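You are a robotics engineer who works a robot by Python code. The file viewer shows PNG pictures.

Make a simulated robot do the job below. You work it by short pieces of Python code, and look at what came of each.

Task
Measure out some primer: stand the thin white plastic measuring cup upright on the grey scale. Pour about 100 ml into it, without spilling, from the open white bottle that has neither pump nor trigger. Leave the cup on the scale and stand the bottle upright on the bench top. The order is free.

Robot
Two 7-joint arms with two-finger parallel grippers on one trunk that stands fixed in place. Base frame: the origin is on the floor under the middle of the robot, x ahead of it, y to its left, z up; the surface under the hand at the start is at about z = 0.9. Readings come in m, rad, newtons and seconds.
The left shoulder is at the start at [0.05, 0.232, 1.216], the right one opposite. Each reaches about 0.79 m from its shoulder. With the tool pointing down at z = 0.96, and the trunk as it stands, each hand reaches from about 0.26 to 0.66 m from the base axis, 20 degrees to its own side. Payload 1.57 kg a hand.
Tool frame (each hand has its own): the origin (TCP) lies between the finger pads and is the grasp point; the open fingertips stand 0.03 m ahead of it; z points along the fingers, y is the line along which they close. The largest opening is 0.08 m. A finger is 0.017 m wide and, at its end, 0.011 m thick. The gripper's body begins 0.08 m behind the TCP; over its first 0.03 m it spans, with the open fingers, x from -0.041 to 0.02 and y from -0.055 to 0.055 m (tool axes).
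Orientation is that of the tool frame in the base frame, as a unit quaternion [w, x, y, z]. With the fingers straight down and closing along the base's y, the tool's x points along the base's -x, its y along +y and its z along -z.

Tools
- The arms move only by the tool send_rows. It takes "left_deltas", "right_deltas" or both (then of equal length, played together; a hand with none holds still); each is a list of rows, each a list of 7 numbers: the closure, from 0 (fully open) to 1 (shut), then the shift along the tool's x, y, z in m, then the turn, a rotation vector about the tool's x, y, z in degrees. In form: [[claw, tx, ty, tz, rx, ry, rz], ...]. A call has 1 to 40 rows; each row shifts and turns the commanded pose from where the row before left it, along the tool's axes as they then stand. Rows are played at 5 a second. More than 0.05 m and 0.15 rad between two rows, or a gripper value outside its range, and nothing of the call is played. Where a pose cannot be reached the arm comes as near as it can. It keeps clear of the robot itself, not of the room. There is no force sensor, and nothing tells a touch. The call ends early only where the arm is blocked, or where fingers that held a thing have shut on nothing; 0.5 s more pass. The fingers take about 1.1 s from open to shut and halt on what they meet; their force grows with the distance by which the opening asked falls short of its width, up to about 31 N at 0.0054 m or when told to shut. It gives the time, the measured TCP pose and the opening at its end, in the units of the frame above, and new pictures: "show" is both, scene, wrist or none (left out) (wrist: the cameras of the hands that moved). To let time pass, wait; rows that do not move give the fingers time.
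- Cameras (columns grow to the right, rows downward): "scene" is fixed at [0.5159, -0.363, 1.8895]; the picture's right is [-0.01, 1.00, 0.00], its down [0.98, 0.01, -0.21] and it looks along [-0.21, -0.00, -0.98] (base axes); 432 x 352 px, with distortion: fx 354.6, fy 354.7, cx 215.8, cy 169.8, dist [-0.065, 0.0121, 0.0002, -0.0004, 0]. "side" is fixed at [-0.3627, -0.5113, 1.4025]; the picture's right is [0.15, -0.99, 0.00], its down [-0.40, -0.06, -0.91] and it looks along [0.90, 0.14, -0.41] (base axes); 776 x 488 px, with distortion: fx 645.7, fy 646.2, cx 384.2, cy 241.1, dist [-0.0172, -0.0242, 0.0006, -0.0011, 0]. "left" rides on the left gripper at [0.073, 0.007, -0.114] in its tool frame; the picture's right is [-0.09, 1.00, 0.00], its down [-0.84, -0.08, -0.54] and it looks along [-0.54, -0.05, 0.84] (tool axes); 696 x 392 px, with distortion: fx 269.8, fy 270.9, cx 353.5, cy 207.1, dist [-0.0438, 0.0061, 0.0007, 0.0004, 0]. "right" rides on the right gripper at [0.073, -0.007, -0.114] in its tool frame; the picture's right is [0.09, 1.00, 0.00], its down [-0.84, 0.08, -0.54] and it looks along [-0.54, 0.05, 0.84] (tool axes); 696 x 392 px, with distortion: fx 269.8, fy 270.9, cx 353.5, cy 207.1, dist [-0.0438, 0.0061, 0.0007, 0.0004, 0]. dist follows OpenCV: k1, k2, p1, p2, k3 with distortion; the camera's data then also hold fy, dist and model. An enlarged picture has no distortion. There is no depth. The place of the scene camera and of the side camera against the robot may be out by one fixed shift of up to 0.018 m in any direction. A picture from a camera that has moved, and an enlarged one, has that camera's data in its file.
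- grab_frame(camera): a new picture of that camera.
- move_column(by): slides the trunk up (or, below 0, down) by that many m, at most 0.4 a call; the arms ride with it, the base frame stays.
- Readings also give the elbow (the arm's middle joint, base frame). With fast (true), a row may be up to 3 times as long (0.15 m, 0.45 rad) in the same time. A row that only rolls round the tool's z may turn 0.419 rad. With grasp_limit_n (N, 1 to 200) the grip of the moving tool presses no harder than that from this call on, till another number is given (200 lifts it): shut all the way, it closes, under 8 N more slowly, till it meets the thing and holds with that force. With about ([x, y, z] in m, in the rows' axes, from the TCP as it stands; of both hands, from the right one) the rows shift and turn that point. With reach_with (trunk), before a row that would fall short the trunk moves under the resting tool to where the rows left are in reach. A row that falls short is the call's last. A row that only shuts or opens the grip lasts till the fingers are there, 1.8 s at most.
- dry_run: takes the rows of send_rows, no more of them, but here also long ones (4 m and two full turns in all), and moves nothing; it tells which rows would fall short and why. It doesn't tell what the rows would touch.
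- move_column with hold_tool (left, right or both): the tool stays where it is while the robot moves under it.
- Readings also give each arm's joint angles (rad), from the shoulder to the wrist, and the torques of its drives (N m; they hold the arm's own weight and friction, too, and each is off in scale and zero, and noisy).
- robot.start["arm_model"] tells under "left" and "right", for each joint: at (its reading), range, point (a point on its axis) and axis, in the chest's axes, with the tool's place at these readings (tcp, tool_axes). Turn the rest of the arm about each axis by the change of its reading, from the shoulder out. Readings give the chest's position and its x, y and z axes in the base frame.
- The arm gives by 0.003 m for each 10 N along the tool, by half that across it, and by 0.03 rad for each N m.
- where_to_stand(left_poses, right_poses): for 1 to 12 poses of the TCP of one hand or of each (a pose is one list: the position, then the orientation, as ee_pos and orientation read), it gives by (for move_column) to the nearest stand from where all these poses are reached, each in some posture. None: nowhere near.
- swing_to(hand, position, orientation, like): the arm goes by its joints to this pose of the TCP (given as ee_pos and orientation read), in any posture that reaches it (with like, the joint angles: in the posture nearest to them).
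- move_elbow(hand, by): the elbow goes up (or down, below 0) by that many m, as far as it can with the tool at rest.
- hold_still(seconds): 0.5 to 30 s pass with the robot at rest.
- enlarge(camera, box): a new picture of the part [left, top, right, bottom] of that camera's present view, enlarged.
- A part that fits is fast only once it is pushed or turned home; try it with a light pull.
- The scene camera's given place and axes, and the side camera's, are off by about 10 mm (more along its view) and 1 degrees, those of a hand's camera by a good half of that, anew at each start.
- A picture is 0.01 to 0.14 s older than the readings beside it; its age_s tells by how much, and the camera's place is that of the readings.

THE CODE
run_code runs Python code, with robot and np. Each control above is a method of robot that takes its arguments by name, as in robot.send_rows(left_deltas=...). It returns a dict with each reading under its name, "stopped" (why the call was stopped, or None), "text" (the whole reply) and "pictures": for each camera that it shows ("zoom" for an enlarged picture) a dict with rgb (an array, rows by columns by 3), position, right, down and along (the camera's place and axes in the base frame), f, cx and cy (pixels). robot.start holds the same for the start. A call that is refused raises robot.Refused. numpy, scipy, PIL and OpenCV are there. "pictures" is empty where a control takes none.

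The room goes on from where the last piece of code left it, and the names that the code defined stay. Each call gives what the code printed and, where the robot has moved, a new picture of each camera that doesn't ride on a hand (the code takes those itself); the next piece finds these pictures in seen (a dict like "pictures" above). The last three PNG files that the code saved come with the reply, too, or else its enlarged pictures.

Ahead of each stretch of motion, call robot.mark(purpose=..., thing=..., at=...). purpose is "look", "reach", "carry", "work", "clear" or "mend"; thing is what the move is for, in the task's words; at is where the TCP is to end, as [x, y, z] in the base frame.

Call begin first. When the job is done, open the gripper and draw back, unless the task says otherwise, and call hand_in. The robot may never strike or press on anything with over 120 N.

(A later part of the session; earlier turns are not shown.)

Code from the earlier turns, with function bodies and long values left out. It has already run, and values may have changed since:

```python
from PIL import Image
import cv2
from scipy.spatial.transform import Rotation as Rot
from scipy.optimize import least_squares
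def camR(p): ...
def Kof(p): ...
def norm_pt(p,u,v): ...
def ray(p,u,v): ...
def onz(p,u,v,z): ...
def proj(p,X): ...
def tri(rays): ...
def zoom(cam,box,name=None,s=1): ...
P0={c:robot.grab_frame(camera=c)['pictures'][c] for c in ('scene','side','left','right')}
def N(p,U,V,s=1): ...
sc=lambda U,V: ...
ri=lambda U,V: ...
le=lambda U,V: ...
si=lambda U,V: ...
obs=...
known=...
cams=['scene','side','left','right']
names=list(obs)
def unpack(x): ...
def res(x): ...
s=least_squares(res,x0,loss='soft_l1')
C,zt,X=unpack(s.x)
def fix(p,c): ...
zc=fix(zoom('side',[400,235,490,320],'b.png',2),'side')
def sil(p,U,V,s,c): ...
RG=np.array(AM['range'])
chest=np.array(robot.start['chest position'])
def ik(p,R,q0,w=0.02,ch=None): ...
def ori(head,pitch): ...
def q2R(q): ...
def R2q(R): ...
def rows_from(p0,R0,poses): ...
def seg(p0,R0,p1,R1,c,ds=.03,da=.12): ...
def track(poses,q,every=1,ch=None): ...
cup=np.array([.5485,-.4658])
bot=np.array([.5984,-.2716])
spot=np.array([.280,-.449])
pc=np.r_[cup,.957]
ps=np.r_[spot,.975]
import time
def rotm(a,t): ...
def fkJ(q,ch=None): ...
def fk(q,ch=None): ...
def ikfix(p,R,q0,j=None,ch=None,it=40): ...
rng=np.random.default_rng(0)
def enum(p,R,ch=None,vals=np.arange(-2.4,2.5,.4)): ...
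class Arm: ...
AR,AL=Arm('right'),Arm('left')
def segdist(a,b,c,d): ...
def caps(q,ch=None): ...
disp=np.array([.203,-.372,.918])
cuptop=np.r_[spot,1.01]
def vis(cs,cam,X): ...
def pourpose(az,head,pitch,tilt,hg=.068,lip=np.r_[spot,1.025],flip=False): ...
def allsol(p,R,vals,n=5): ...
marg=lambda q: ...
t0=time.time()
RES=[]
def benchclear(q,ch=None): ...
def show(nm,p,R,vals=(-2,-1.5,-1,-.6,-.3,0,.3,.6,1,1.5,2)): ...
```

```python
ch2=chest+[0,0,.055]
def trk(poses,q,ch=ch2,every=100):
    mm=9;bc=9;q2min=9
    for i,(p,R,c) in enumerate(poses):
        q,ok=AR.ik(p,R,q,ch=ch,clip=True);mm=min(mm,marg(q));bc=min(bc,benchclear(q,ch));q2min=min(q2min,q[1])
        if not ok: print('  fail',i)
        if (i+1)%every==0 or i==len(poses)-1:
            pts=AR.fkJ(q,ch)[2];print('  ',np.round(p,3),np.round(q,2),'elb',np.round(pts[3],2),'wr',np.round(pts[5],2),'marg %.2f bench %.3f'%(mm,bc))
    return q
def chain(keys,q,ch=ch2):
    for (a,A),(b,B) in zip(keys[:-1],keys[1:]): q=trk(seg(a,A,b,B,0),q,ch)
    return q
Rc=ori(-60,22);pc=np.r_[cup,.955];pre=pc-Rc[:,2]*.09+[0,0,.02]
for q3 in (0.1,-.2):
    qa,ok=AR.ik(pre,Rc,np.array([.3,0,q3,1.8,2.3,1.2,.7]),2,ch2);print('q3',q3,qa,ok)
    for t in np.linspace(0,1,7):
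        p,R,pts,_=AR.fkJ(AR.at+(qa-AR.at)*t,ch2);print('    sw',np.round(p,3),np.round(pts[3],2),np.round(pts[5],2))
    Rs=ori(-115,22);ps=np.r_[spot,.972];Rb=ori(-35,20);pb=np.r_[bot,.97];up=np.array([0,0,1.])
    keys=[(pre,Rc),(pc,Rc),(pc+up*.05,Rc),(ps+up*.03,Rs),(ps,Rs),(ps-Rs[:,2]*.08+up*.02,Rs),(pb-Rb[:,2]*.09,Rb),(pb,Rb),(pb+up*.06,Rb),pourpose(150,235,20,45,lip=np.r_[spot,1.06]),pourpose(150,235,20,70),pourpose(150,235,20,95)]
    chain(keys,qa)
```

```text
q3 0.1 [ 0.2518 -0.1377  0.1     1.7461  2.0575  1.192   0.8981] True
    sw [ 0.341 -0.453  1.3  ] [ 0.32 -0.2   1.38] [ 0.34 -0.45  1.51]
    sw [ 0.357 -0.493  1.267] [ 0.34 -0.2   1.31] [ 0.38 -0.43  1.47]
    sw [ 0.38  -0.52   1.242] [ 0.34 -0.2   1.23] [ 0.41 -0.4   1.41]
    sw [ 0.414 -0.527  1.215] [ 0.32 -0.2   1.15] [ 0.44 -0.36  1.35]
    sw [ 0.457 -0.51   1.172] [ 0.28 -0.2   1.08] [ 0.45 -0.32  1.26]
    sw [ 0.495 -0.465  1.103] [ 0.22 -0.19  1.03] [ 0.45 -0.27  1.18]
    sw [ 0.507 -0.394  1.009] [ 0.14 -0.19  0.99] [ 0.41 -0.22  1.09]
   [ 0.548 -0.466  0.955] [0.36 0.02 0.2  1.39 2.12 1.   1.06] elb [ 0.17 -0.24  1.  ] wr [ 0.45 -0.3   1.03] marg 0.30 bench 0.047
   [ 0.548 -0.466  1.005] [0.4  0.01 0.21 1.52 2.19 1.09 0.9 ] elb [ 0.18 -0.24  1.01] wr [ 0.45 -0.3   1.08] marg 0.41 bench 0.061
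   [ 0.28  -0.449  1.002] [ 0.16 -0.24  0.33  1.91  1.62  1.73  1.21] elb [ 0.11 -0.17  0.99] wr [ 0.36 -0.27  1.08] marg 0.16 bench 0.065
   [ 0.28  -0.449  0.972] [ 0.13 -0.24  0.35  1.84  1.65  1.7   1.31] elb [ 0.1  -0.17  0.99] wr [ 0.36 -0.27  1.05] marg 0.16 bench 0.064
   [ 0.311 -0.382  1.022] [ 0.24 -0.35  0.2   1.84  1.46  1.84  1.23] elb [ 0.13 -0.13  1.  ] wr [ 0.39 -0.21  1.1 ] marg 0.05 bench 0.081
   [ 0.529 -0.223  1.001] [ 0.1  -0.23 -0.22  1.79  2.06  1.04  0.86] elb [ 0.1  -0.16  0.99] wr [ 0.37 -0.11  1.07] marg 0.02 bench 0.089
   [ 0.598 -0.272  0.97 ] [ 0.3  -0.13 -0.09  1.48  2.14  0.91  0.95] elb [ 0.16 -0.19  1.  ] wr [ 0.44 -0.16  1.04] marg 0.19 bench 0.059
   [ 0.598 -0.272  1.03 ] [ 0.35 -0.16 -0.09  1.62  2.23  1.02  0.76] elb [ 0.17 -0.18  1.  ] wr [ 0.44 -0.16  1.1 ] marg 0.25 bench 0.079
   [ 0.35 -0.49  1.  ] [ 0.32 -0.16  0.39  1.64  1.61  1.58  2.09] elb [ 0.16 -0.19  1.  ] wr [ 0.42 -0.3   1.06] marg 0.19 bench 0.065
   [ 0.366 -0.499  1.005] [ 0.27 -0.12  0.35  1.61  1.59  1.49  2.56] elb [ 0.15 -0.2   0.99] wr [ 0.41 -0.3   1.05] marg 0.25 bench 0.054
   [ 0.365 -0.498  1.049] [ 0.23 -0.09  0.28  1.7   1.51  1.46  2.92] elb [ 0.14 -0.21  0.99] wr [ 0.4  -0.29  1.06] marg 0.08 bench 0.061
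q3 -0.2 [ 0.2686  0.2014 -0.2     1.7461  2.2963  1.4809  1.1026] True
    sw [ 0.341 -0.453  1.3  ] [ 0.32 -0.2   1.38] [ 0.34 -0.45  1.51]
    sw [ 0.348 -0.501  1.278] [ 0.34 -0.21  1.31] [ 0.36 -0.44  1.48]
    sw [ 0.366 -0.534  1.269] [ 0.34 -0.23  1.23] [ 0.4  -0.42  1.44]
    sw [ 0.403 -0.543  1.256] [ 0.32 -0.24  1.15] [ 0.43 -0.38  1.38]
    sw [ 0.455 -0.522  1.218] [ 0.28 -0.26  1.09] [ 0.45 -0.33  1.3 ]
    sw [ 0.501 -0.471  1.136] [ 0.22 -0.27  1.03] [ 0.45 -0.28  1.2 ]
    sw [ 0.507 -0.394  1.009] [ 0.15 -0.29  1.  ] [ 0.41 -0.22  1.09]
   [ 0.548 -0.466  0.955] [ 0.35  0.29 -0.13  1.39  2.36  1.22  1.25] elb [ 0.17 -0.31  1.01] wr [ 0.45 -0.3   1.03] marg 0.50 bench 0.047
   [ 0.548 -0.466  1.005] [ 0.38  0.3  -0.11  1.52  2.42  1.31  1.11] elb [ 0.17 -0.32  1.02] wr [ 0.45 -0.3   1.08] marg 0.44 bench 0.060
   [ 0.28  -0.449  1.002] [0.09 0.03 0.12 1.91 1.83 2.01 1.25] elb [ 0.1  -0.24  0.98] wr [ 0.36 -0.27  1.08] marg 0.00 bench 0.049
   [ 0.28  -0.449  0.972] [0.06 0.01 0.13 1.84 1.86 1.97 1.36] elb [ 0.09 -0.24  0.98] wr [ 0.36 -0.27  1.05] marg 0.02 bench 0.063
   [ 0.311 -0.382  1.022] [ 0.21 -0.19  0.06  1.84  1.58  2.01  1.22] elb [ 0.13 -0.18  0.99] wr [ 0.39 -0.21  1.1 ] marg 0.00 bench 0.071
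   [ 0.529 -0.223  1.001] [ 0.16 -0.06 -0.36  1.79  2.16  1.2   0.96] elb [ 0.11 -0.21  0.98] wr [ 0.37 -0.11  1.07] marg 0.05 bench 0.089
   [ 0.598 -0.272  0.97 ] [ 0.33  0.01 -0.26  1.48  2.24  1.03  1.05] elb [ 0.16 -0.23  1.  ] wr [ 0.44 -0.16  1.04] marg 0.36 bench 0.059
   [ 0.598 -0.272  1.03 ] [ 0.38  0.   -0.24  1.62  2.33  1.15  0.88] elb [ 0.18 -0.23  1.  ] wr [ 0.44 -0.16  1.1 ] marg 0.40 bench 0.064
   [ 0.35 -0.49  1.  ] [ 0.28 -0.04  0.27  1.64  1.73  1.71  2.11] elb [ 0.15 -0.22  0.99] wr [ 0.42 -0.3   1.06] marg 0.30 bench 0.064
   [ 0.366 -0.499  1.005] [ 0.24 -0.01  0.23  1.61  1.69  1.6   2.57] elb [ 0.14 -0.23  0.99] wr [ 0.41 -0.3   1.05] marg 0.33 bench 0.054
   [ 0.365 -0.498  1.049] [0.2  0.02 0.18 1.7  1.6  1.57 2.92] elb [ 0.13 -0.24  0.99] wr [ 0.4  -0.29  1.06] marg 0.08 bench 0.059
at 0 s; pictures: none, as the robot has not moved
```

```python
Rc=ori(-50,22);pc=np.r_[cup,.951];pre=pc-Rc[:,2]*.105+[0,0,.015]
for q3 in (0.0,):
    qa,ok=AR.ik(pre,Rc,np.array([.3,0,q3,1.8,2.3,1.2,.7]),2,ch2);print('q3',q3,qa,ok)
    for t in np.linspace(0,1,11):
        p,R,pts,_=AR.fkJ(AR.at+(qa-AR.at)*t,ch2);print('    sw',np.round(p,3),np.round(pts[3],2),np.round(pts[5],2))
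    Rs=ori(-85,22);ps=np.r_[spot,.969];Rb=ori(-35,20);pb=np.r_[bot,.97]
    keys=[(pre,Rc),(pc,Rc),(pc+up*.05,Rc),(ps+up*.03,Rs),(ps,Rs),(ps-Rs[:,2]*.085,Rs),(pb-Rb[:,2]*.10,Rb),(pb,Rb),(pb+up*.06,Rb)]
    q=chain(keys,qa)
    for az,hd in ((150,235),(165,255),(180,270),(165,270),(165,240),(180,285)):
        print(az,hd);chain([keys[-1],pourpose(az,hd,20,45,lip=np.r_[spot,1.06]),pourpose(az,hd,20,70),pourpose(az,hd,20,95)],q)
```

```text
q3 0.0 [0.0862 0.0514 0.     1.9334 2.3123 1.2006 0.8525] True
    sw [ 0.341 -0.453  1.3  ] [ 0.32 -0.2   1.38] [ 0.34 -0.45  1.51]
    sw [ 0.346 -0.484  1.275] [ 0.34 -0.2   1.33] [ 0.36 -0.45  1.48]
    sw [ 0.351 -0.511  1.256] [ 0.34 -0.21  1.28] [ 0.37 -0.44  1.45]
    sw [ 0.36  -0.533  1.242] [ 0.34 -0.21  1.23] [ 0.39 -0.42  1.42]
    sw [ 0.374 -0.547  1.232] [ 0.33 -0.22  1.18] [ 0.4  -0.4   1.38]
    sw [ 0.394 -0.552  1.219] [ 0.31 -0.22  1.13] [ 0.42 -0.38  1.34]
    sw [ 0.421 -0.545  1.2  ] [ 0.28 -0.23  1.08] [ 0.42 -0.36  1.29]
    sw [ 0.449 -0.525  1.171] [ 0.24 -0.23  1.05] [ 0.42 -0.33  1.24]
    sw [ 0.474 -0.493  1.128] [ 0.2  -0.24  1.01] [ 0.41 -0.3   1.19]
    sw [ 0.489 -0.447  1.072] [ 0.15 -0.24  0.99] [ 0.39 -0.27  1.14]
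    sw [ 0.486 -0.391  1.005] [ 0.1  -0.25  0.98] [ 0.36 -0.24  1.08]
   [ 0.548 -0.466  0.951] [0.25 0.17 0.09 1.5  2.38 0.95 0.99] elb [ 0.14 -0.28  0.99] wr [ 0.42 -0.32  1.03] marg 0.49 bench 0.043
   [ 0.548 -0.466  1.001] [0.29 0.19 0.1  1.63 2.46 1.06 0.85] elb [ 0.15 -0.29  1.  ] wr [ 0.42 -0.32  1.08] marg 0.40 bench 0.050
   [ 0.28  -0.449  0.999] [-0.24 -0.09  0.14  2.24  1.97  1.49  1.08] elb [-0.   -0.21  0.98] wr [ 0.26 -0.26  1.08] marg 0.27 bench 0.051
   [ 0.28  -0.449  0.969] [-0.28 -0.09  0.14  2.16  1.97  1.45  1.19] elb [-0.01 -0.21  0.98] wr [ 0.26 -0.26  1.05] marg 0.31 bench 0.061
   [ 0.273 -0.37   1.001] [-0.3  -0.23 -0.1   2.25  1.72  1.58  1.16] elb [-0.01 -0.16  0.99] wr [ 0.26 -0.18  1.08] marg 0.17 bench 0.072
   [ 0.521 -0.218  1.004] [ 0.11 -0.15 -0.31  1.82  2.1   1.15  0.9 ] elb [ 0.1  -0.18  0.98] wr [ 0.36 -0.1   1.08] marg 0.18 bench 0.093
   [ 0.598 -0.272  0.97 ] [ 0.31 -0.06 -0.18  1.48  2.2   0.98  1.  ] elb [ 0.16 -0.21  1.  ] wr [ 0.44 -0.16  1.04] marg 0.28 bench 0.059
   [ 0.598 -0.272  1.03 ] [ 0.37 -0.07 -0.17  1.62  2.28  1.09  0.82] elb [ 0.17 -0.21  1.  ] wr [ 0.44 -0.16  1.1 ] marg 0.33 bench 0.073
150 235
   [ 0.35 -0.49  1.  ] [ 0.29 -0.1   0.33  1.64  1.68  1.65  2.1 ] elb [ 0.15 -0.21  0.99] wr [ 0.42 -0.3   1.06] marg 0.27 bench 0.065
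   [ 0.366 -0.499  1.005] [ 0.25 -0.07  0.29  1.61  1.64  1.55  2.56] elb [ 0.14 -0.22  0.99] wr [ 0.41 -0.3   1.05] marg 0.31 bench 0.054
   [ 0.365 -0.498  1.049] [ 0.22 -0.03  0.23  1.7   1.56  1.51  2.92] elb [ 0.13 -0.23  0.99] wr [ 0.4  -0.29  1.06] marg 0.08 bench 0.061
165 255
   [ 0.359 -0.47   1.   ] [ 0.08 -0.13  0.23  1.85  1.73  1.41  2.01] elb [ 0.09 -0.2   0.98] wr [ 0.36 -0.27  1.05] marg 0.27 bench 0.059
   [ 0.376 -0.475  1.005] [ 0.06 -0.09  0.2   1.78  1.66  1.33  2.52] elb [ 0.09 -0.21  0.98] wr [ 0.36 -0.27  1.03] marg 0.28 bench 0.046
   [ 0.375 -0.474  1.049] [ 0.04 -0.06  0.16  1.84  1.56  1.31  2.92] elb [ 0.08 -0.22  0.98] wr [ 0.36 -0.27  1.04] marg 0.08 bench 0.053
180 270
   [ 0.361 -0.449  1.   ] [-0.1  -0.16  0.18  2.03  1.84  1.21  1.92] elb [ 0.04 -0.19  0.98] wr [ 0.31 -0.25  1.05] marg 0.24 bench 0.059
   [ 0.379 -0.449  1.005] [-0.11 -0.13  0.17  1.96  1.73  1.09  2.46] elb [ 0.04 -0.2   0.98] wr [ 0.31 -0.25  1.03] marg 0.25 bench 0.046
   [ 0.378 -0.449  1.049] [-0.12 -0.11  0.15  2.01  1.62  1.05  2.89] elb [ 0.03 -0.2   0.98] wr [ 0.31 -0.25  1.04] marg 0.11 bench 0.053
165 270
   [ 0.359 -0.47   1.   ] [-0.08 -0.06  0.15  1.87  1.67  1.26  2.08] elb [ 0.04 -0.22  0.97] wr [ 0.32 -0.26  1.01] marg 0.33 bench 0.043
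   [ 0.376 -0.475  1.005] [-0.04  0.01  0.12  1.7   1.49  1.29  2.66] elb [ 0.06 -0.24  0.97] wr [ 0.34 -0.27  0.98] marg 0.34 bench 0.025
  fail 3
   [ 0.375 -0.474  1.049] [0.01 0.14 0.01 1.67 1.44 1.47 3.  ] elb [ 0.07 -0.27  0.98] wr [ 0.36 -0.27  0.99] marg 0.00 bench 0.031
165 240
   [ 0.359 -0.47   1.   ] [ 0.25 -0.18  0.32  1.8   1.77  1.57  1.97] elb [ 0.14 -0.19  0.99] wr [ 0.39 -0.28  1.09] marg 0.22 bench 0.076
   [ 0.376 -0.475  1.005] [ 0.18 -0.17  0.3   1.84  1.8   1.4   2.39] elb [ 0.12 -0.19  0.99] wr [ 0.38 -0.28  1.08] marg 0.22 bench 0.070
   [ 0.375 -0.474  1.049] [ 0.11 -0.17  0.26  1.98  1.77  1.28  2.74] elb [ 0.1  -0.19  0.98] wr [ 0.35 -0.27  1.09] marg 0.23 bench 0.078
180 285
   [ 0.361 -0.449  1.   ] [-0.26 -0.06  0.14  2.03  1.75  1.02  2.06] elb [-0.01 -0.22  0.98] wr [ 0.27 -0.26  1.01] marg 0.34 bench 0.043
   [ 0.379 -0.449  1.005] [-0.2  -0.01  0.1   1.86  1.5   1.04  2.69] elb [ 0.01 -0.23  0.98] wr [ 0.29 -0.26  0.98] marg 0.31 bench 0.025
  fail 2
  fail 3
   [ 0.378 -0.449  1.049] [-0.15  0.2  -0.07  1.84  1.5   1.33  3.  ] elb [ 0.03 -0.29  0.98] wr [ 0.31 -0.26  0.99] marg 0.00 bench 0.031
at 0 s; pictures: none, as the robot has not moved
```

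```python
def brief(r):
    print('stopped',r['stopped'],'t',r['clock'],'pos',r['right_ee_pos'],'gap',r['right_finger_gap']);print(' q',r['right_joint angles'],'elb',r['right_elbow'],'chest',r['chest position']);print(' tau',r['right_joint torques'])
robot.mark(purpose='reach',thing='measuring cup',at=[float(v) for v in pc])
r=robot.move_column(by=0.055);brief(r)
r=robot.swing_to(hand='right',position=[float(v) for v in pre],orientation=[float(v) for v in R2q(Rc)],like=[float(v) for v in qa]);brief(r);print(r['text'])
W1=robot.grab_frame(camera='right')['pictures']['right'];r1=r
Image.fromarray(W1['rgb']).resize((1392,784),Image.LANCZOS).save('a.png')
```

```text
stopped None t 1.3 pos [0.3419, -0.4556, 1.3006] gap 0.0801
 q [1.937, -0.175, 1.166, 1.573, 1.169, 2.005, 1.576] elb [0.3216, -0.1984, 1.3835] chest [0.0014, 0.0005, 1.2709]
 tau [11.39, 0.1, -4.82, -0.86, -0.16, -0.02, 0.15]
stopped None t 5.2 pos [0.4857, -0.3912, 1.0057] gap 0.0801
 q [0.086, 0.014, 0.021, 1.93, 2.29, 1.175, 0.829] elb [0.0954, -0.2356, 0.9787] chest [0.0011, 0.0006, 1.2707]
 tau [7.34, 2.35, 1.11, 6.54, -0.45, -0.63, 0.08]
clock: 5.2
left_ee_pos: [0.3429, -0.0566, 1.3336]
left_orientation: [0.001, -0.001, 1.0, 0.0]
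left_finger_gap: 0.0798
left_joint angles: [2.217, -0.023, -1.424, 1.246, 2.166, -1.866, 1.408]
left_joint torques: [9.9, 5.59, 3.3, -3.28, 0.04, 0.06, 0.02]
left_elbow: [0.2826, 0.2065, 1.4506]
right_ee_pos: [0.4857, -0.3912, 1.0057]
right_orientation: [0.238, 0.752, -0.349, 0.506]
right_finger_gap: 0.0801
right_joint angles: [0.086, 0.014, 0.021, 1.93, 2.29, 1.175, 0.829]
right_joint torques: [7.34, 2.35, 1.11, 6.54, -0.45, -0.63, 0.08]
right_elbow: [0.0954, -0.2356, 0.9787]
trunk travel left (down, up): [-0.439, 0.003]
chest position: [0.0011, 0.0006, 1.2707]
chest axes: [[1.0, 0.0, 0.0], [0.0, 1.0, 0.0], [0.0, 0.0, 1.0]]
at 5 s; pictures: scene, side, a.png
```

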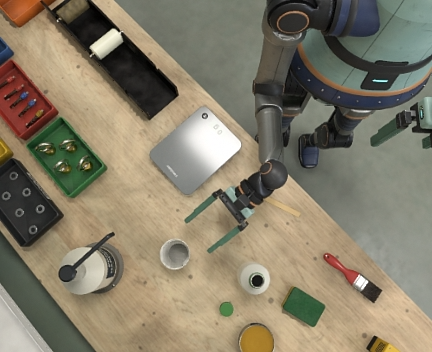

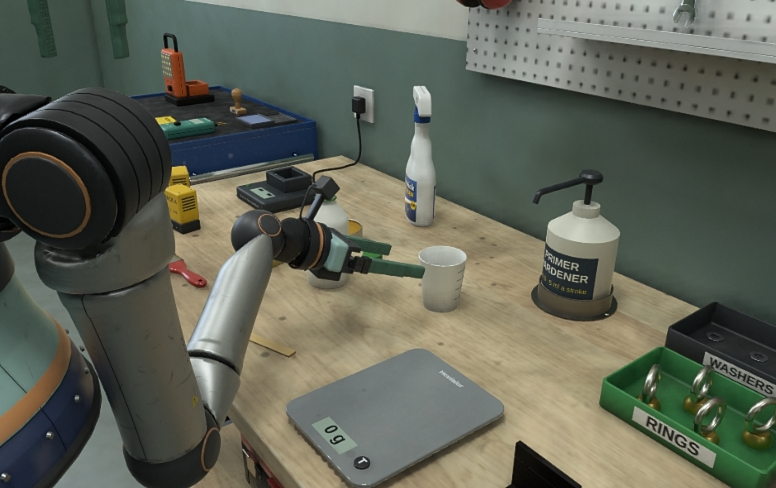

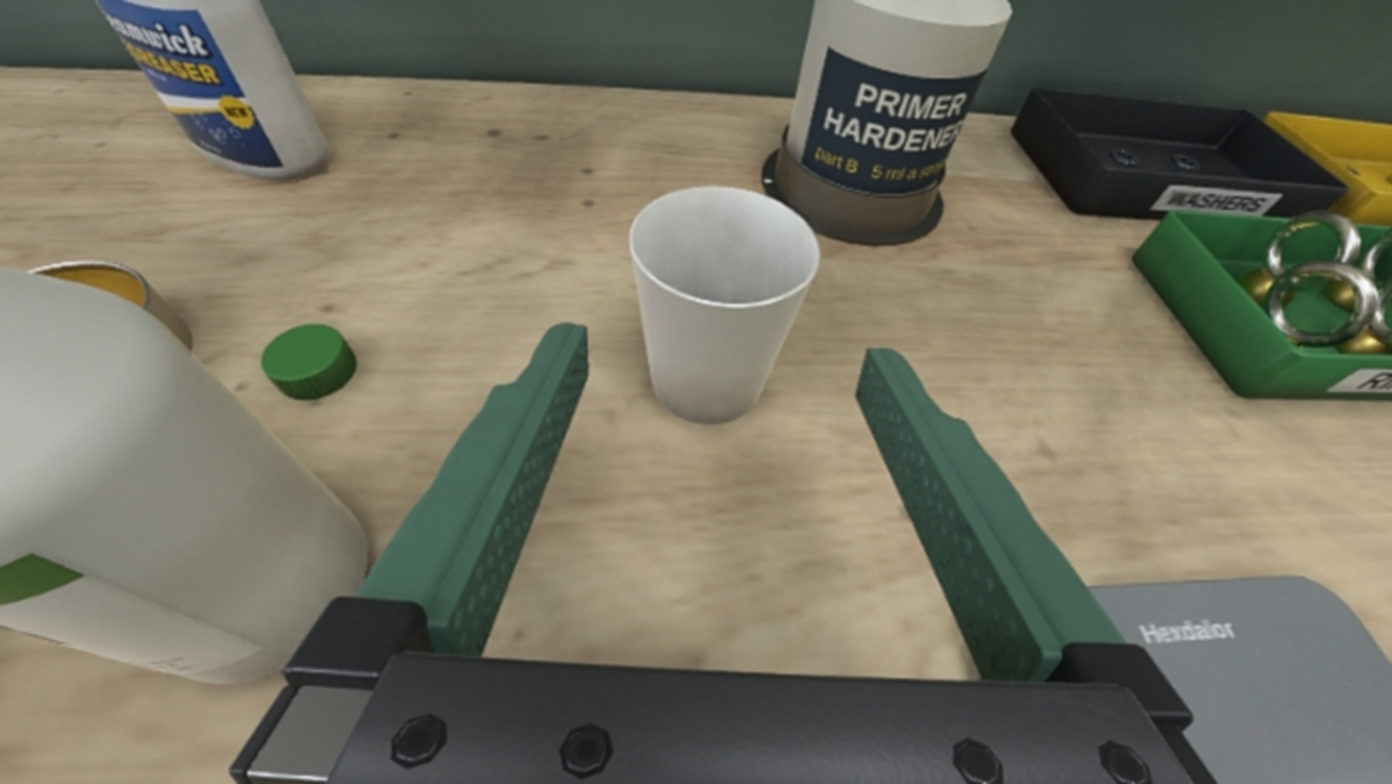

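```python
def pose(r): return np.array(r['right_ee_pos']),q2R(r['right_orientation'])
def circ(c,z,r,n=72): t=np.linspace(0,2*np.pi,n);return np.c_[c[0]+r*np.cos(t),c[1]+r*np.sin(t),np.full(n,z)]
def overlay(p,curves,name,s=2):
    im=np.array(Image.fromarray(p['rgb']).resize((p['rgb'].shape[1]*s,p['rgb'].shape[0]*s),Image.LANCZOS))
    for cv in curves:
        for u,v in proj(p,cv):
            if abs(u)<1e4 and abs(v)<1e4: cv2.circle(im,(int(round((u+.5)*s-.5)),int(round((v+.5)*s-.5))),1,(255,0,0),-1)
    Image.fromarray(im).save(name)
p1,R1=pose(r1)
tips=np.array([[a,b,.03] for a in (-.0085,.0085) for b in (-.04,.04)])
cvs=[circ(cup,.9858,.0368),circ(cup,zt,.0274),circ(bot,zt+.005,.036),circ(bot,1.0696,.015),p1+tips@R1.T,np.array([X[n] for n in names])]
W1z=zoom('right',[260,80,460,220]);overlay(W1z,cvs,'a.png')
S1z=zoom('scene',[150,190,280,300]);overlay(fix(S1z,'scene'),cvs,'b.png',3)
overlay(W1,cvs,'c.png')
```

```text
at 5 s; pictures: a.png, b.png, c.png
```

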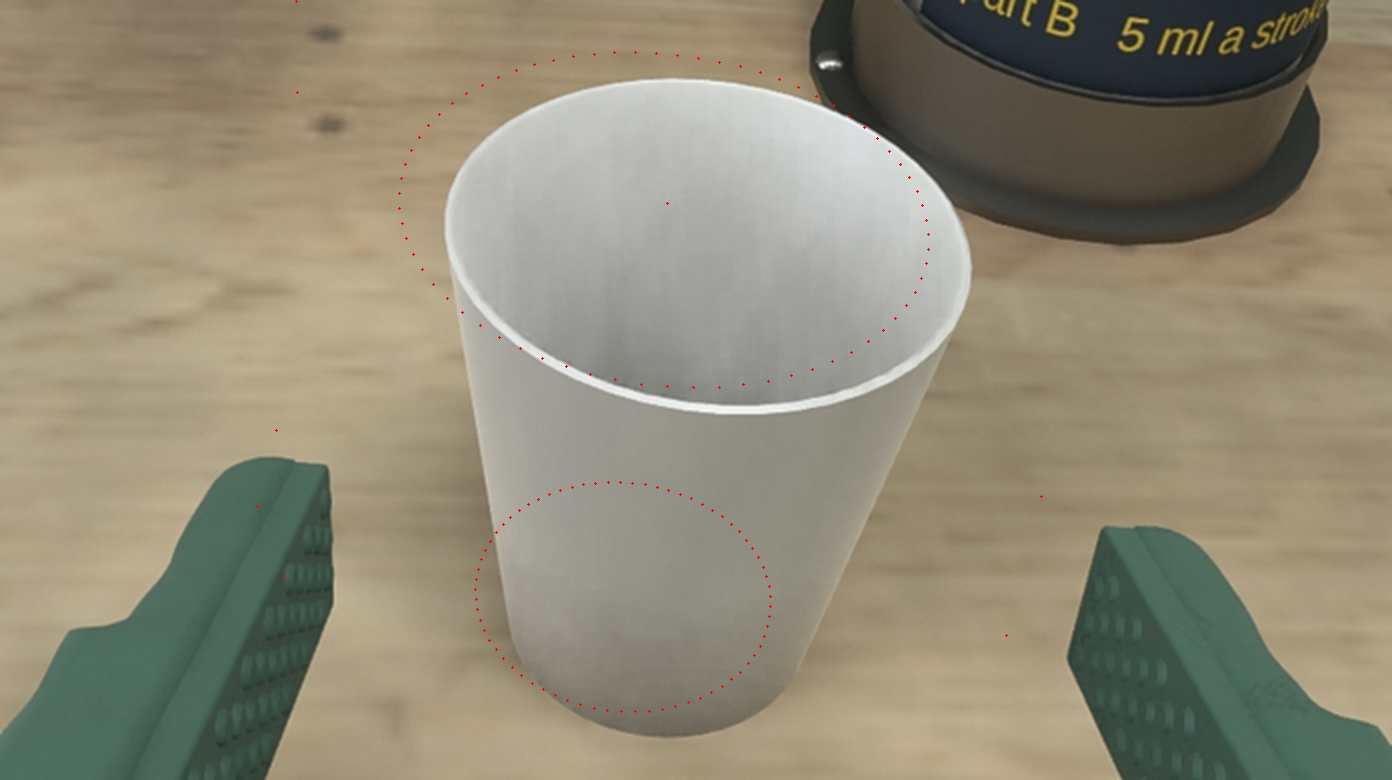

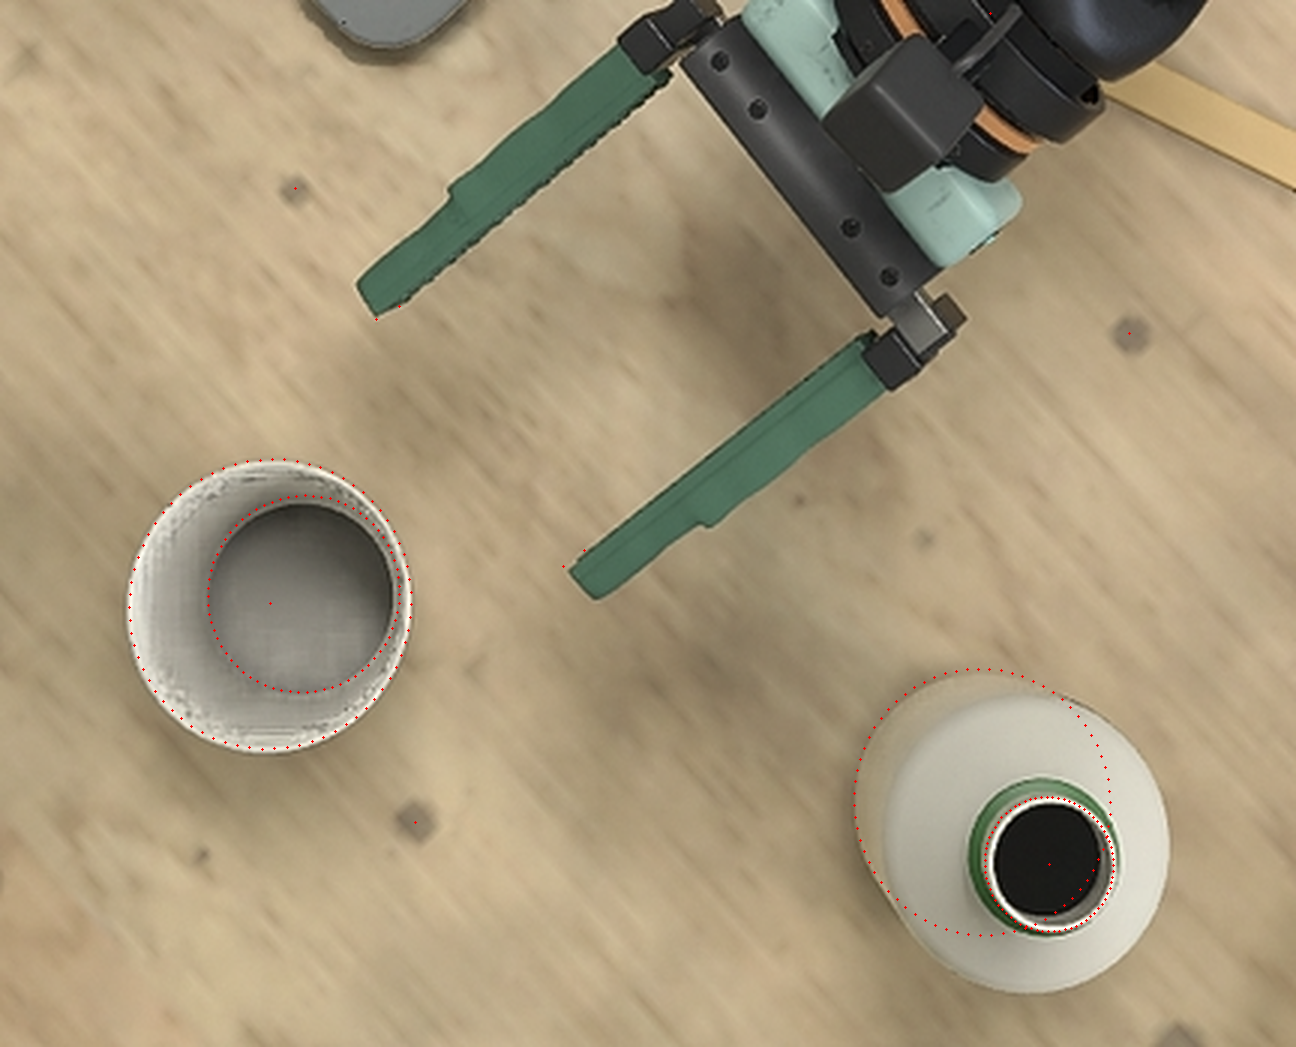

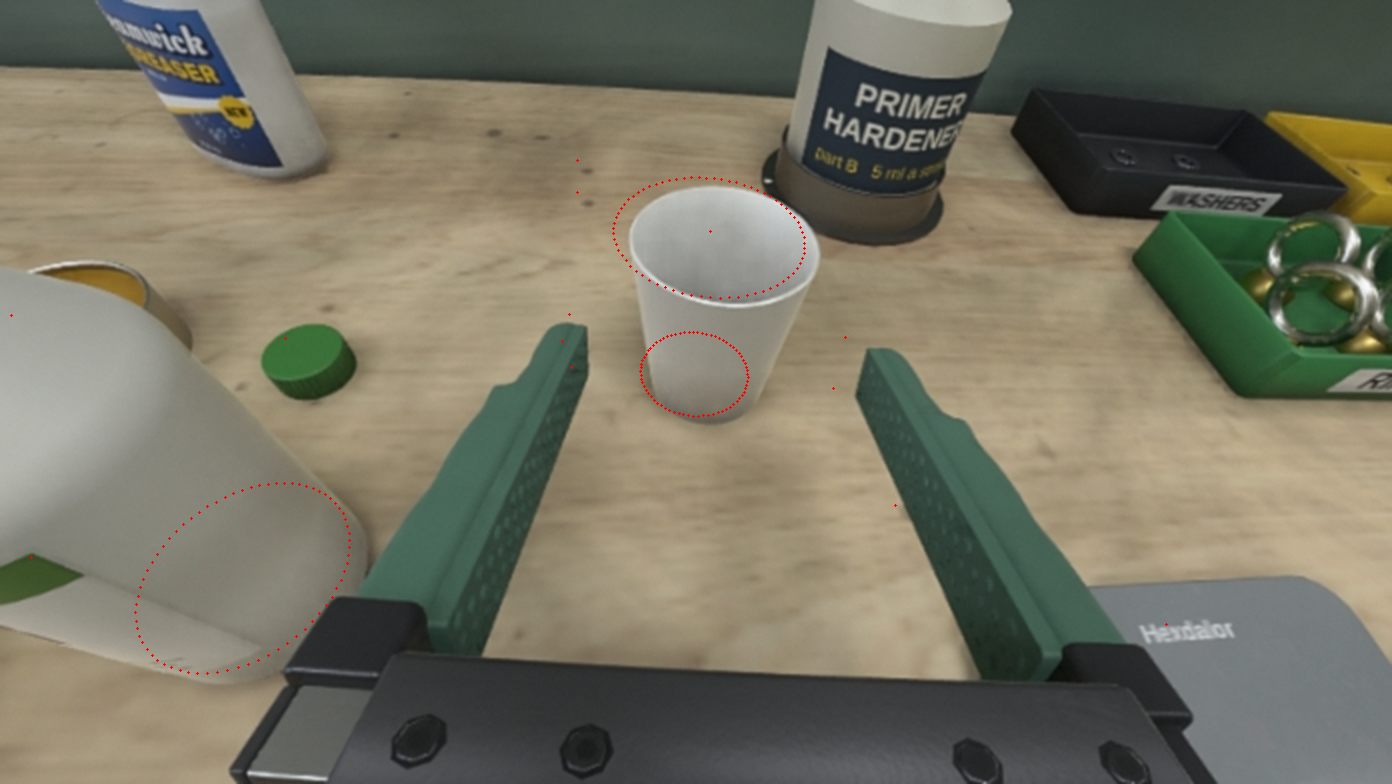

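```python
obs['K8'].append(('r1',N(W1z,329,124,2)));obs['K9'].append(('r1',N(W1z,325,33,2)))
obs['K8'].append(('side',N(zc,1148,327,2)));obs['K9'].append(('side',N(zc,1310,256,2)))
obs['cap'].append(('r1',N(W1,302,349,2)));obs['logo'].append(('r1',N(W1,1188,631,2)))
views={'right':(P0['right'],*pose(robot.start)),'r1':(W1,p1,R1)}
known2=list(known)+[(('r1',N(W1z,328,465,2)),p1+R1@[.0085,-.04,.03]),(('r1',N(W1z,334,604,2)),p1+R1@[-.0085,-.04,.03]),(('r1',N(W1z,1102,528,2)),p1+R1@[.0085,.04,.03]),(('r1',N(W1z,1067,660,2)),p1+R1@[-.0085,.04,.03]),
 (('scene',N(S1z,377,317,3)),p1+R1@[.0085,.04,.03]),(('scene',N(S1z,568,571,3)),p1+R1@[.0085,-.04,.03])]
circs=[('r1','cup',.0368,[N(W1z,*u,2) for u in [(444,222),(680,78),(972,268),(735,415),(520,112),(880,134),(540,367),(900,374)]])]
def camfix(x,p,pt,Rt):
    return np.array(p['position'])+Rt@x[18:21],Rt@Rot.from_rotvec(x[21:24]).as_matrix()@Rt.T@camR(p)
def unpack(x):
    C={c:(np.array(P0[c]['position'])+x[6*i:6*i+3],Rot.from_rotvec(x[6*i+3:6*i+6]).as_matrix()@camR(P0[c])) for i,c in enumerate(cams)}
    for k,v in views.items(): C[k]=camfix(x,*v)
    return C,x[24],{n:x[25+3*i:28+3*i] for i,n in enumerate(names)}
def res(x):
    C,zt,X=unpack(x);r=[]
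    for i,c in enumerate(cams):
        k=1 if i<2 else .55
        r+=list(x[6*i:6*i+3]/(.009 if i<2 else .004))+list(x[6*i+3:6*i+6]/(np.radians(.7)*k))
    for n in names:
        for c,uv in obs[n]:
            q=(X[n]-C[c][0])@C[c][1]; r+=list((q[:2]/q[2]-uv)/(.0013 if c in cams else .003))
        if n[0]=='K': r.append((X[n][2]-zt)/.0003)
    for (c,uv),Y in known2:
        q=(Y-C[c][0])@C[c][1]; r+=list((q[:2]/q[2]-uv)*q[2]/.001)
    for c,n,rad,pts in circs:
        for uv in pts:
            d=C[c][1]@np.r_[uv,1];P=C[c][0]+d*(X[n][2]-C[c][0][2])/d[2];r.append((np.linalg.norm(P-X[n])-rad)/.0008)
    return np.array(r)
s=least_squares(res,s.x,loss='soft_l1');xs=s.x;C,zt,X=unpack(xs);print(s.cost,zt);print(xs[:24].reshape(4,6));print(np.round(res(xs)[-26:],1))
for n in ('cup','mouth','logo'): print(n,X[n])
def spline(keys,durs,grip,dt=.2):
    # smooth path through key poses; durs = time between keys
    from scipy.interpolate import PchipInterpolator
    T=np.r_[0,np.cumsum(durs)];n=int(round(T[-1]/dt));Rr=keys[len(keys)//2][1]
    Y=np.array([np.r_[p,Rot.from_matrix(R@Rr.T).as_rotvec()] for p,R in keys])
    f=PchipInterpolator(np.r_[-1,T,T[-1]+1],np.vstack([Y[0],Y,Y[-1]]))
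    return [(y[:3],Rot.from_rotvec(y[3:]).as_matrix()@Rr,grip) for y in f(np.arange(1,n+1)/n*T[-1])]
cup=X['cup'][:2].copy();bot=X['mouth'][:2].copy();zs_=X['logo'][2]
pc=np.r_[cup,zt+.05];ps=np.r_[spot,zs_+.05]
A=spline([(p1,R1),(pc-Rc[:,2]*.05,Rc),(pc,Rc)],[.7,.9],0)
B=spline([(pc,Rc),(pc+[-.01,0,.04],Rc),(ps+[.012,0,.025],Rs),(ps,Rs)],[.6,1.8,.8],0)
D=spline([(ps,Rs),(ps-Rs[:,2]*.085,Rs),(pb-Rb[:,2]*.1,Rb)],[1,1.8],0)
print(robot.dry_run(right_deltas=rows_from(p1,R1,A+B+D))['text'],len(A),len(B),len(D))
```

```text
21.77248686642183 0.8983849169526585
[[ 0.0013 -0.0036 -0.0083 -0.0004 -0.0062  0.0187]
 [ 0.0066  0.0021  0.0102 -0.006   0.0024 -0.0013]
 [ 0.0003 -0.0003  0.0038 -0.0026  0.003  -0.0033]
 [ 0.0002 -0.0051  0.0028  0.0005  0.005   0.009 ]]
[ 0.9 -1.1 -1.  -0.7  0.9  0.4 -0.1 -0.8 -0.1 -0.  -0.2 -1.2 -0.5 -0.4  0.5  0.7 -0.2 -1.   0.1  0.1  0.1  0.1  0.5  0.1  1.  -0.4]
cup [ 0.5486 -0.4671  0.9836]
mouth [ 0.5988 -0.2725  1.0672]
logo [ 0.3262 -0.4964  0.9161]
right hand would fall short: row 30, 31 (row 30: the arm would meet the robot's body; short by 0.02 m and 0.035 rad; another posture of the arm reaches the last pose; with reach_with the robot looks for a place from which the rows are in reach) 8 16 14
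at 5 s; pictures: scene, side
```

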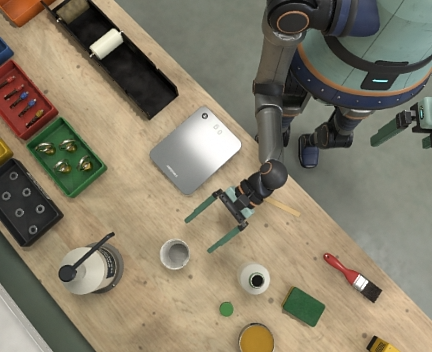

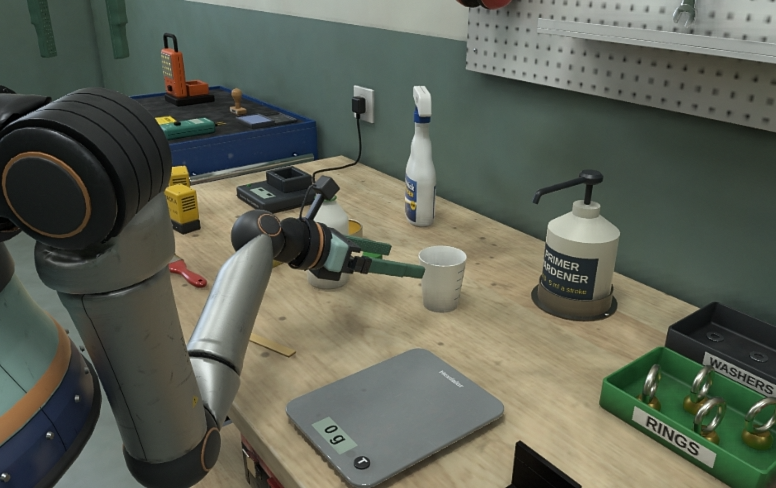

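```python
for hd in (-75,-85,-95,-105):
    Rs=ori(hd,22)
    B=spline([(pc,Rc),(pc+[-.01,0,.04],Rc),(ps+[.012,0,.025],Rs),(ps,Rs)],[.6,1.8,.8],0)
    for hb in (-25,-35):
        Rb=ori(hb,20);pb=np.r_[bot,.968]
        D=spline([(ps,Rs),(ps-Rs[:,2]*.075,Rs),(pb-Rb[:,2]*.1,Rb)],[1,1.8],0)
        print(hd,hb,robot.dry_run(right_deltas=rows_from(p1,R1,A+B+D))['text'][:150])
        D=spline([(ps,Rs),(ps-Rs[:,2]*.045+up*.05,Rs),(pb-Rb[:,2]*.1,Rb)],[1,1.8],0)
        print(hd,hb,'up',robot.dry_run(right_deltas=rows_from(p1,R1,A+B+D))['text'][:150])
```

```text
-75 -25 right hand would fall short: row 31 (row 31: the arm would meet the robot's body; short by 0.018 m and 0.052 rad; another posture of the arm reaches t
-75 -25 up every row is in reach
-75 -35 right hand would fall short: row 31 (row 31: the arm would meet the robot's body; short by 0.021 m and 0.035 rad; another posture of the arm reaches t
-75 -35 up every row is in reach
-85 -25 every row is in reach
-85 -25 up every row is in reach
-85 -35 right hand would fall short: row 31 (row 31: the arm would meet the robot's body; short by 0.019 m and 0.052 rad; another posture of the arm reaches t
-85 -35 up every row is in reach
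-95 -25 every row is in reach
-95 -25 up every row is in reach
-95 -35 every row is in reach
-95 -35 up every row is in reach
-105 -25 right hand would fall short: row 29, 30, 31 (row 29: the arm would meet the robot's body; short by 0.005 m and 0.0 rad; another posture of the arm rea
-105 -25 up every row is in reach
-105 -35 right hand would fall short: row 29, 30, 31, 32 (row 29: the arm would meet the robot's body; short by 0.004 m and 0.0 rad; another posture of the arm
-105 -35 up every row is in reach
at 5 s; pictures: scene, side
```

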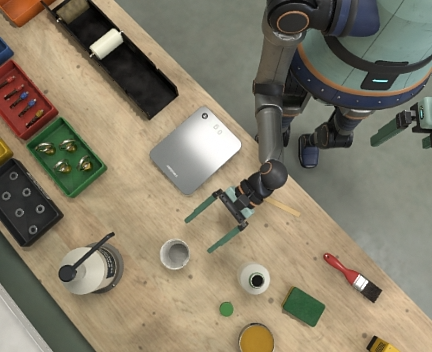

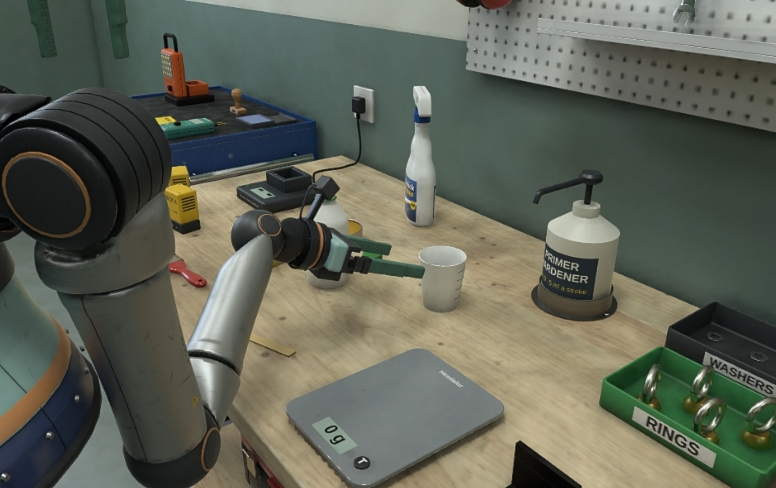

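```python
Rs=ori(-94,22)
robot.mark(purpose='reach',thing='measuring cup',at=[float(v) for v in pc])
r=robot.send_rows(right_deltas=rows_from(p1,R1,A)+[[1,0,0,0,0,0,0]],grasp_limit_n=3,show='wrist');brief(r)
W2=r['pictures']['right'];r2=r
Image.fromarray(W2['rgb']).resize((1392,784),Image.LANCZOS).save('a.png')
zoom('side',[370,215,500,330],'b.png')
```

```text
stopped None t 8.3 pos [0.5482, -0.4664, 0.9479] gap 0.0671
 q [0.257, 0.136, 0.134, 1.485, 2.347, 0.911, 0.979] elb [0.1438, -0.2767, 0.9947] chest [0.0011, 0.0006, 1.2707]
 tau [9.28, 3.37, 1.12, 6.76, -0.54, -0.58, 0.14]
at 8 s; pictures: scene, side, a.png, b.png
```

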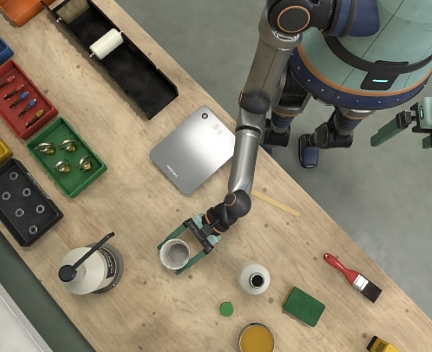

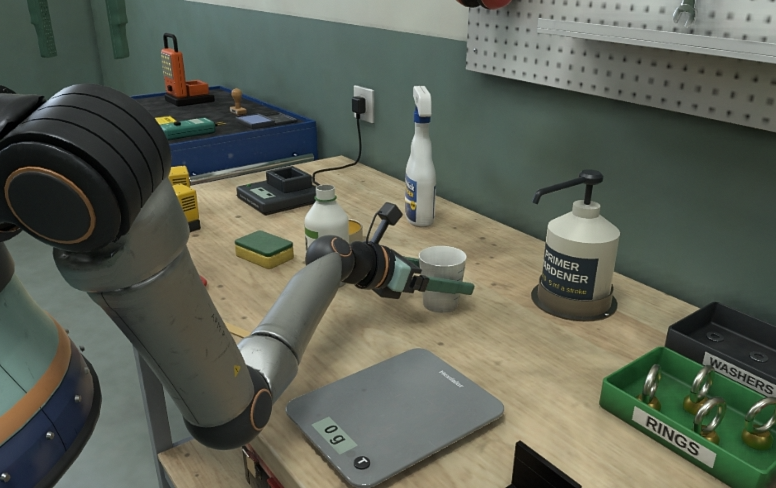

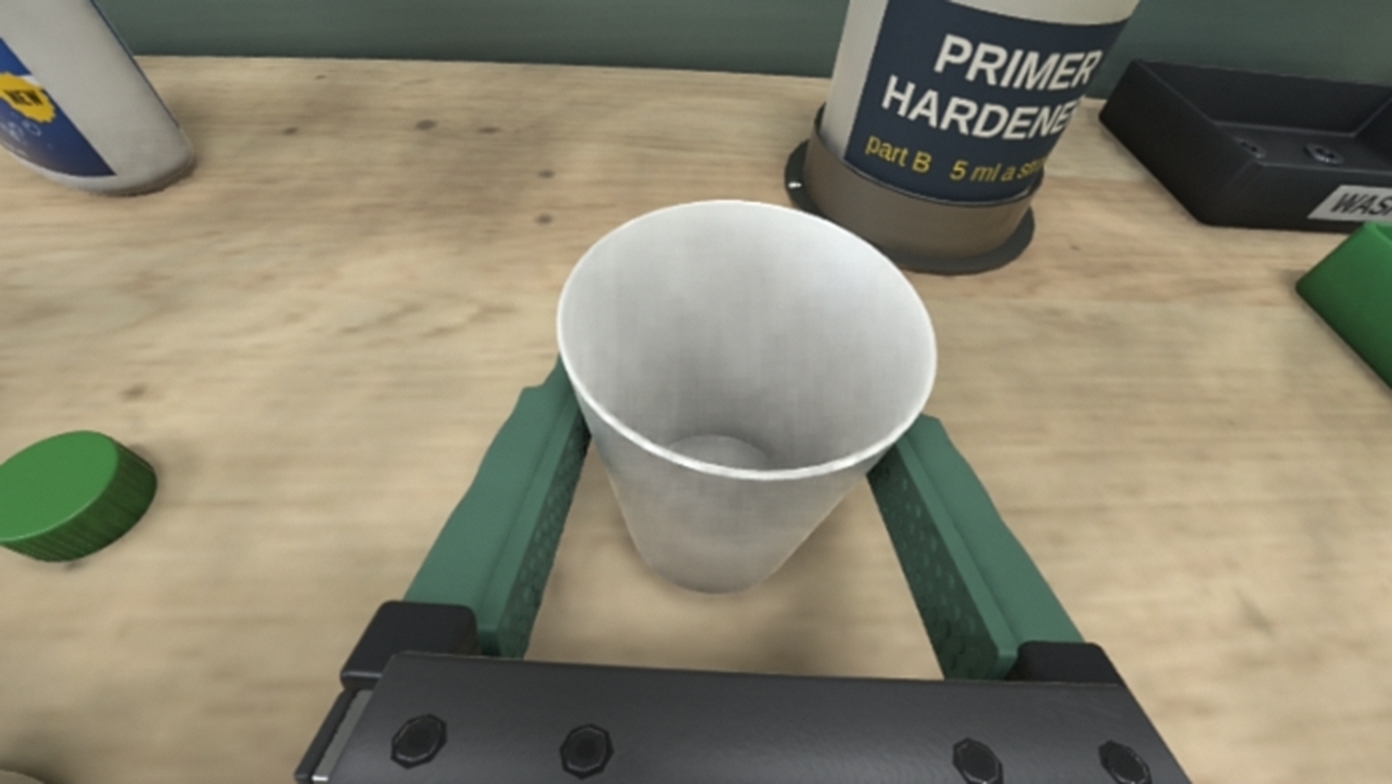

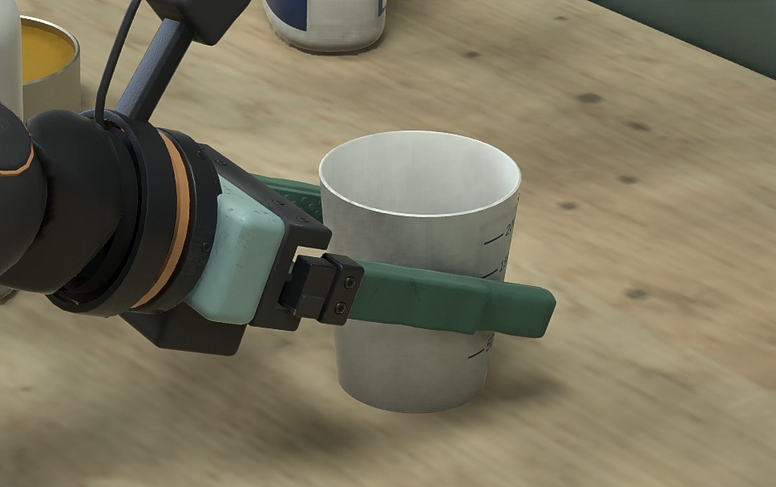

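```python
p2,R2=pose(r2)
ps=np.r_[spot,p2[2]+.018]
B=spline([(p2,R2),(p2+[-.01,0,.042],R2),(ps+[.012,0,.025],Rs),(ps+[0,0,.005],Rs),(ps,Rs)],[.6,1.8,.5,.5],1)
rows=rows_from(p2,R2,B);t=robot.dry_run(right_deltas=rows)['text'];print(t)
if 'every row' in t:
    robot.mark(purpose='carry',thing='measuring cup',at=[float(v) for v in ps])
    r=robot.send_rows(right_deltas=rows,show='wrist');brief(r);r3=r
    W3=r['pictures']['right']
    Image.fromarray(W3['rgb']).resize((1392,784),Image.LANCZOS).save('a.png')
    zoom('side',[270,280,520,488],'b.png',2)
```

```text
every row is in reach
stopped None t 12.1 pos [0.2791, -0.4497, 0.9687] gap 0.0661
 q [-0.175, -0.042, 0.112, 2.063, 1.929, 1.635, 1.255] elb [0.0204, -0.2227, 0.9798] chest [0.0011, 0.0006, 1.2706]
 tau [4.13, 1.47, 1.04, 5.98, -0.78, -0.39, 0.12]
at 12 s; pictures: scene, side, a.png, b.png
```

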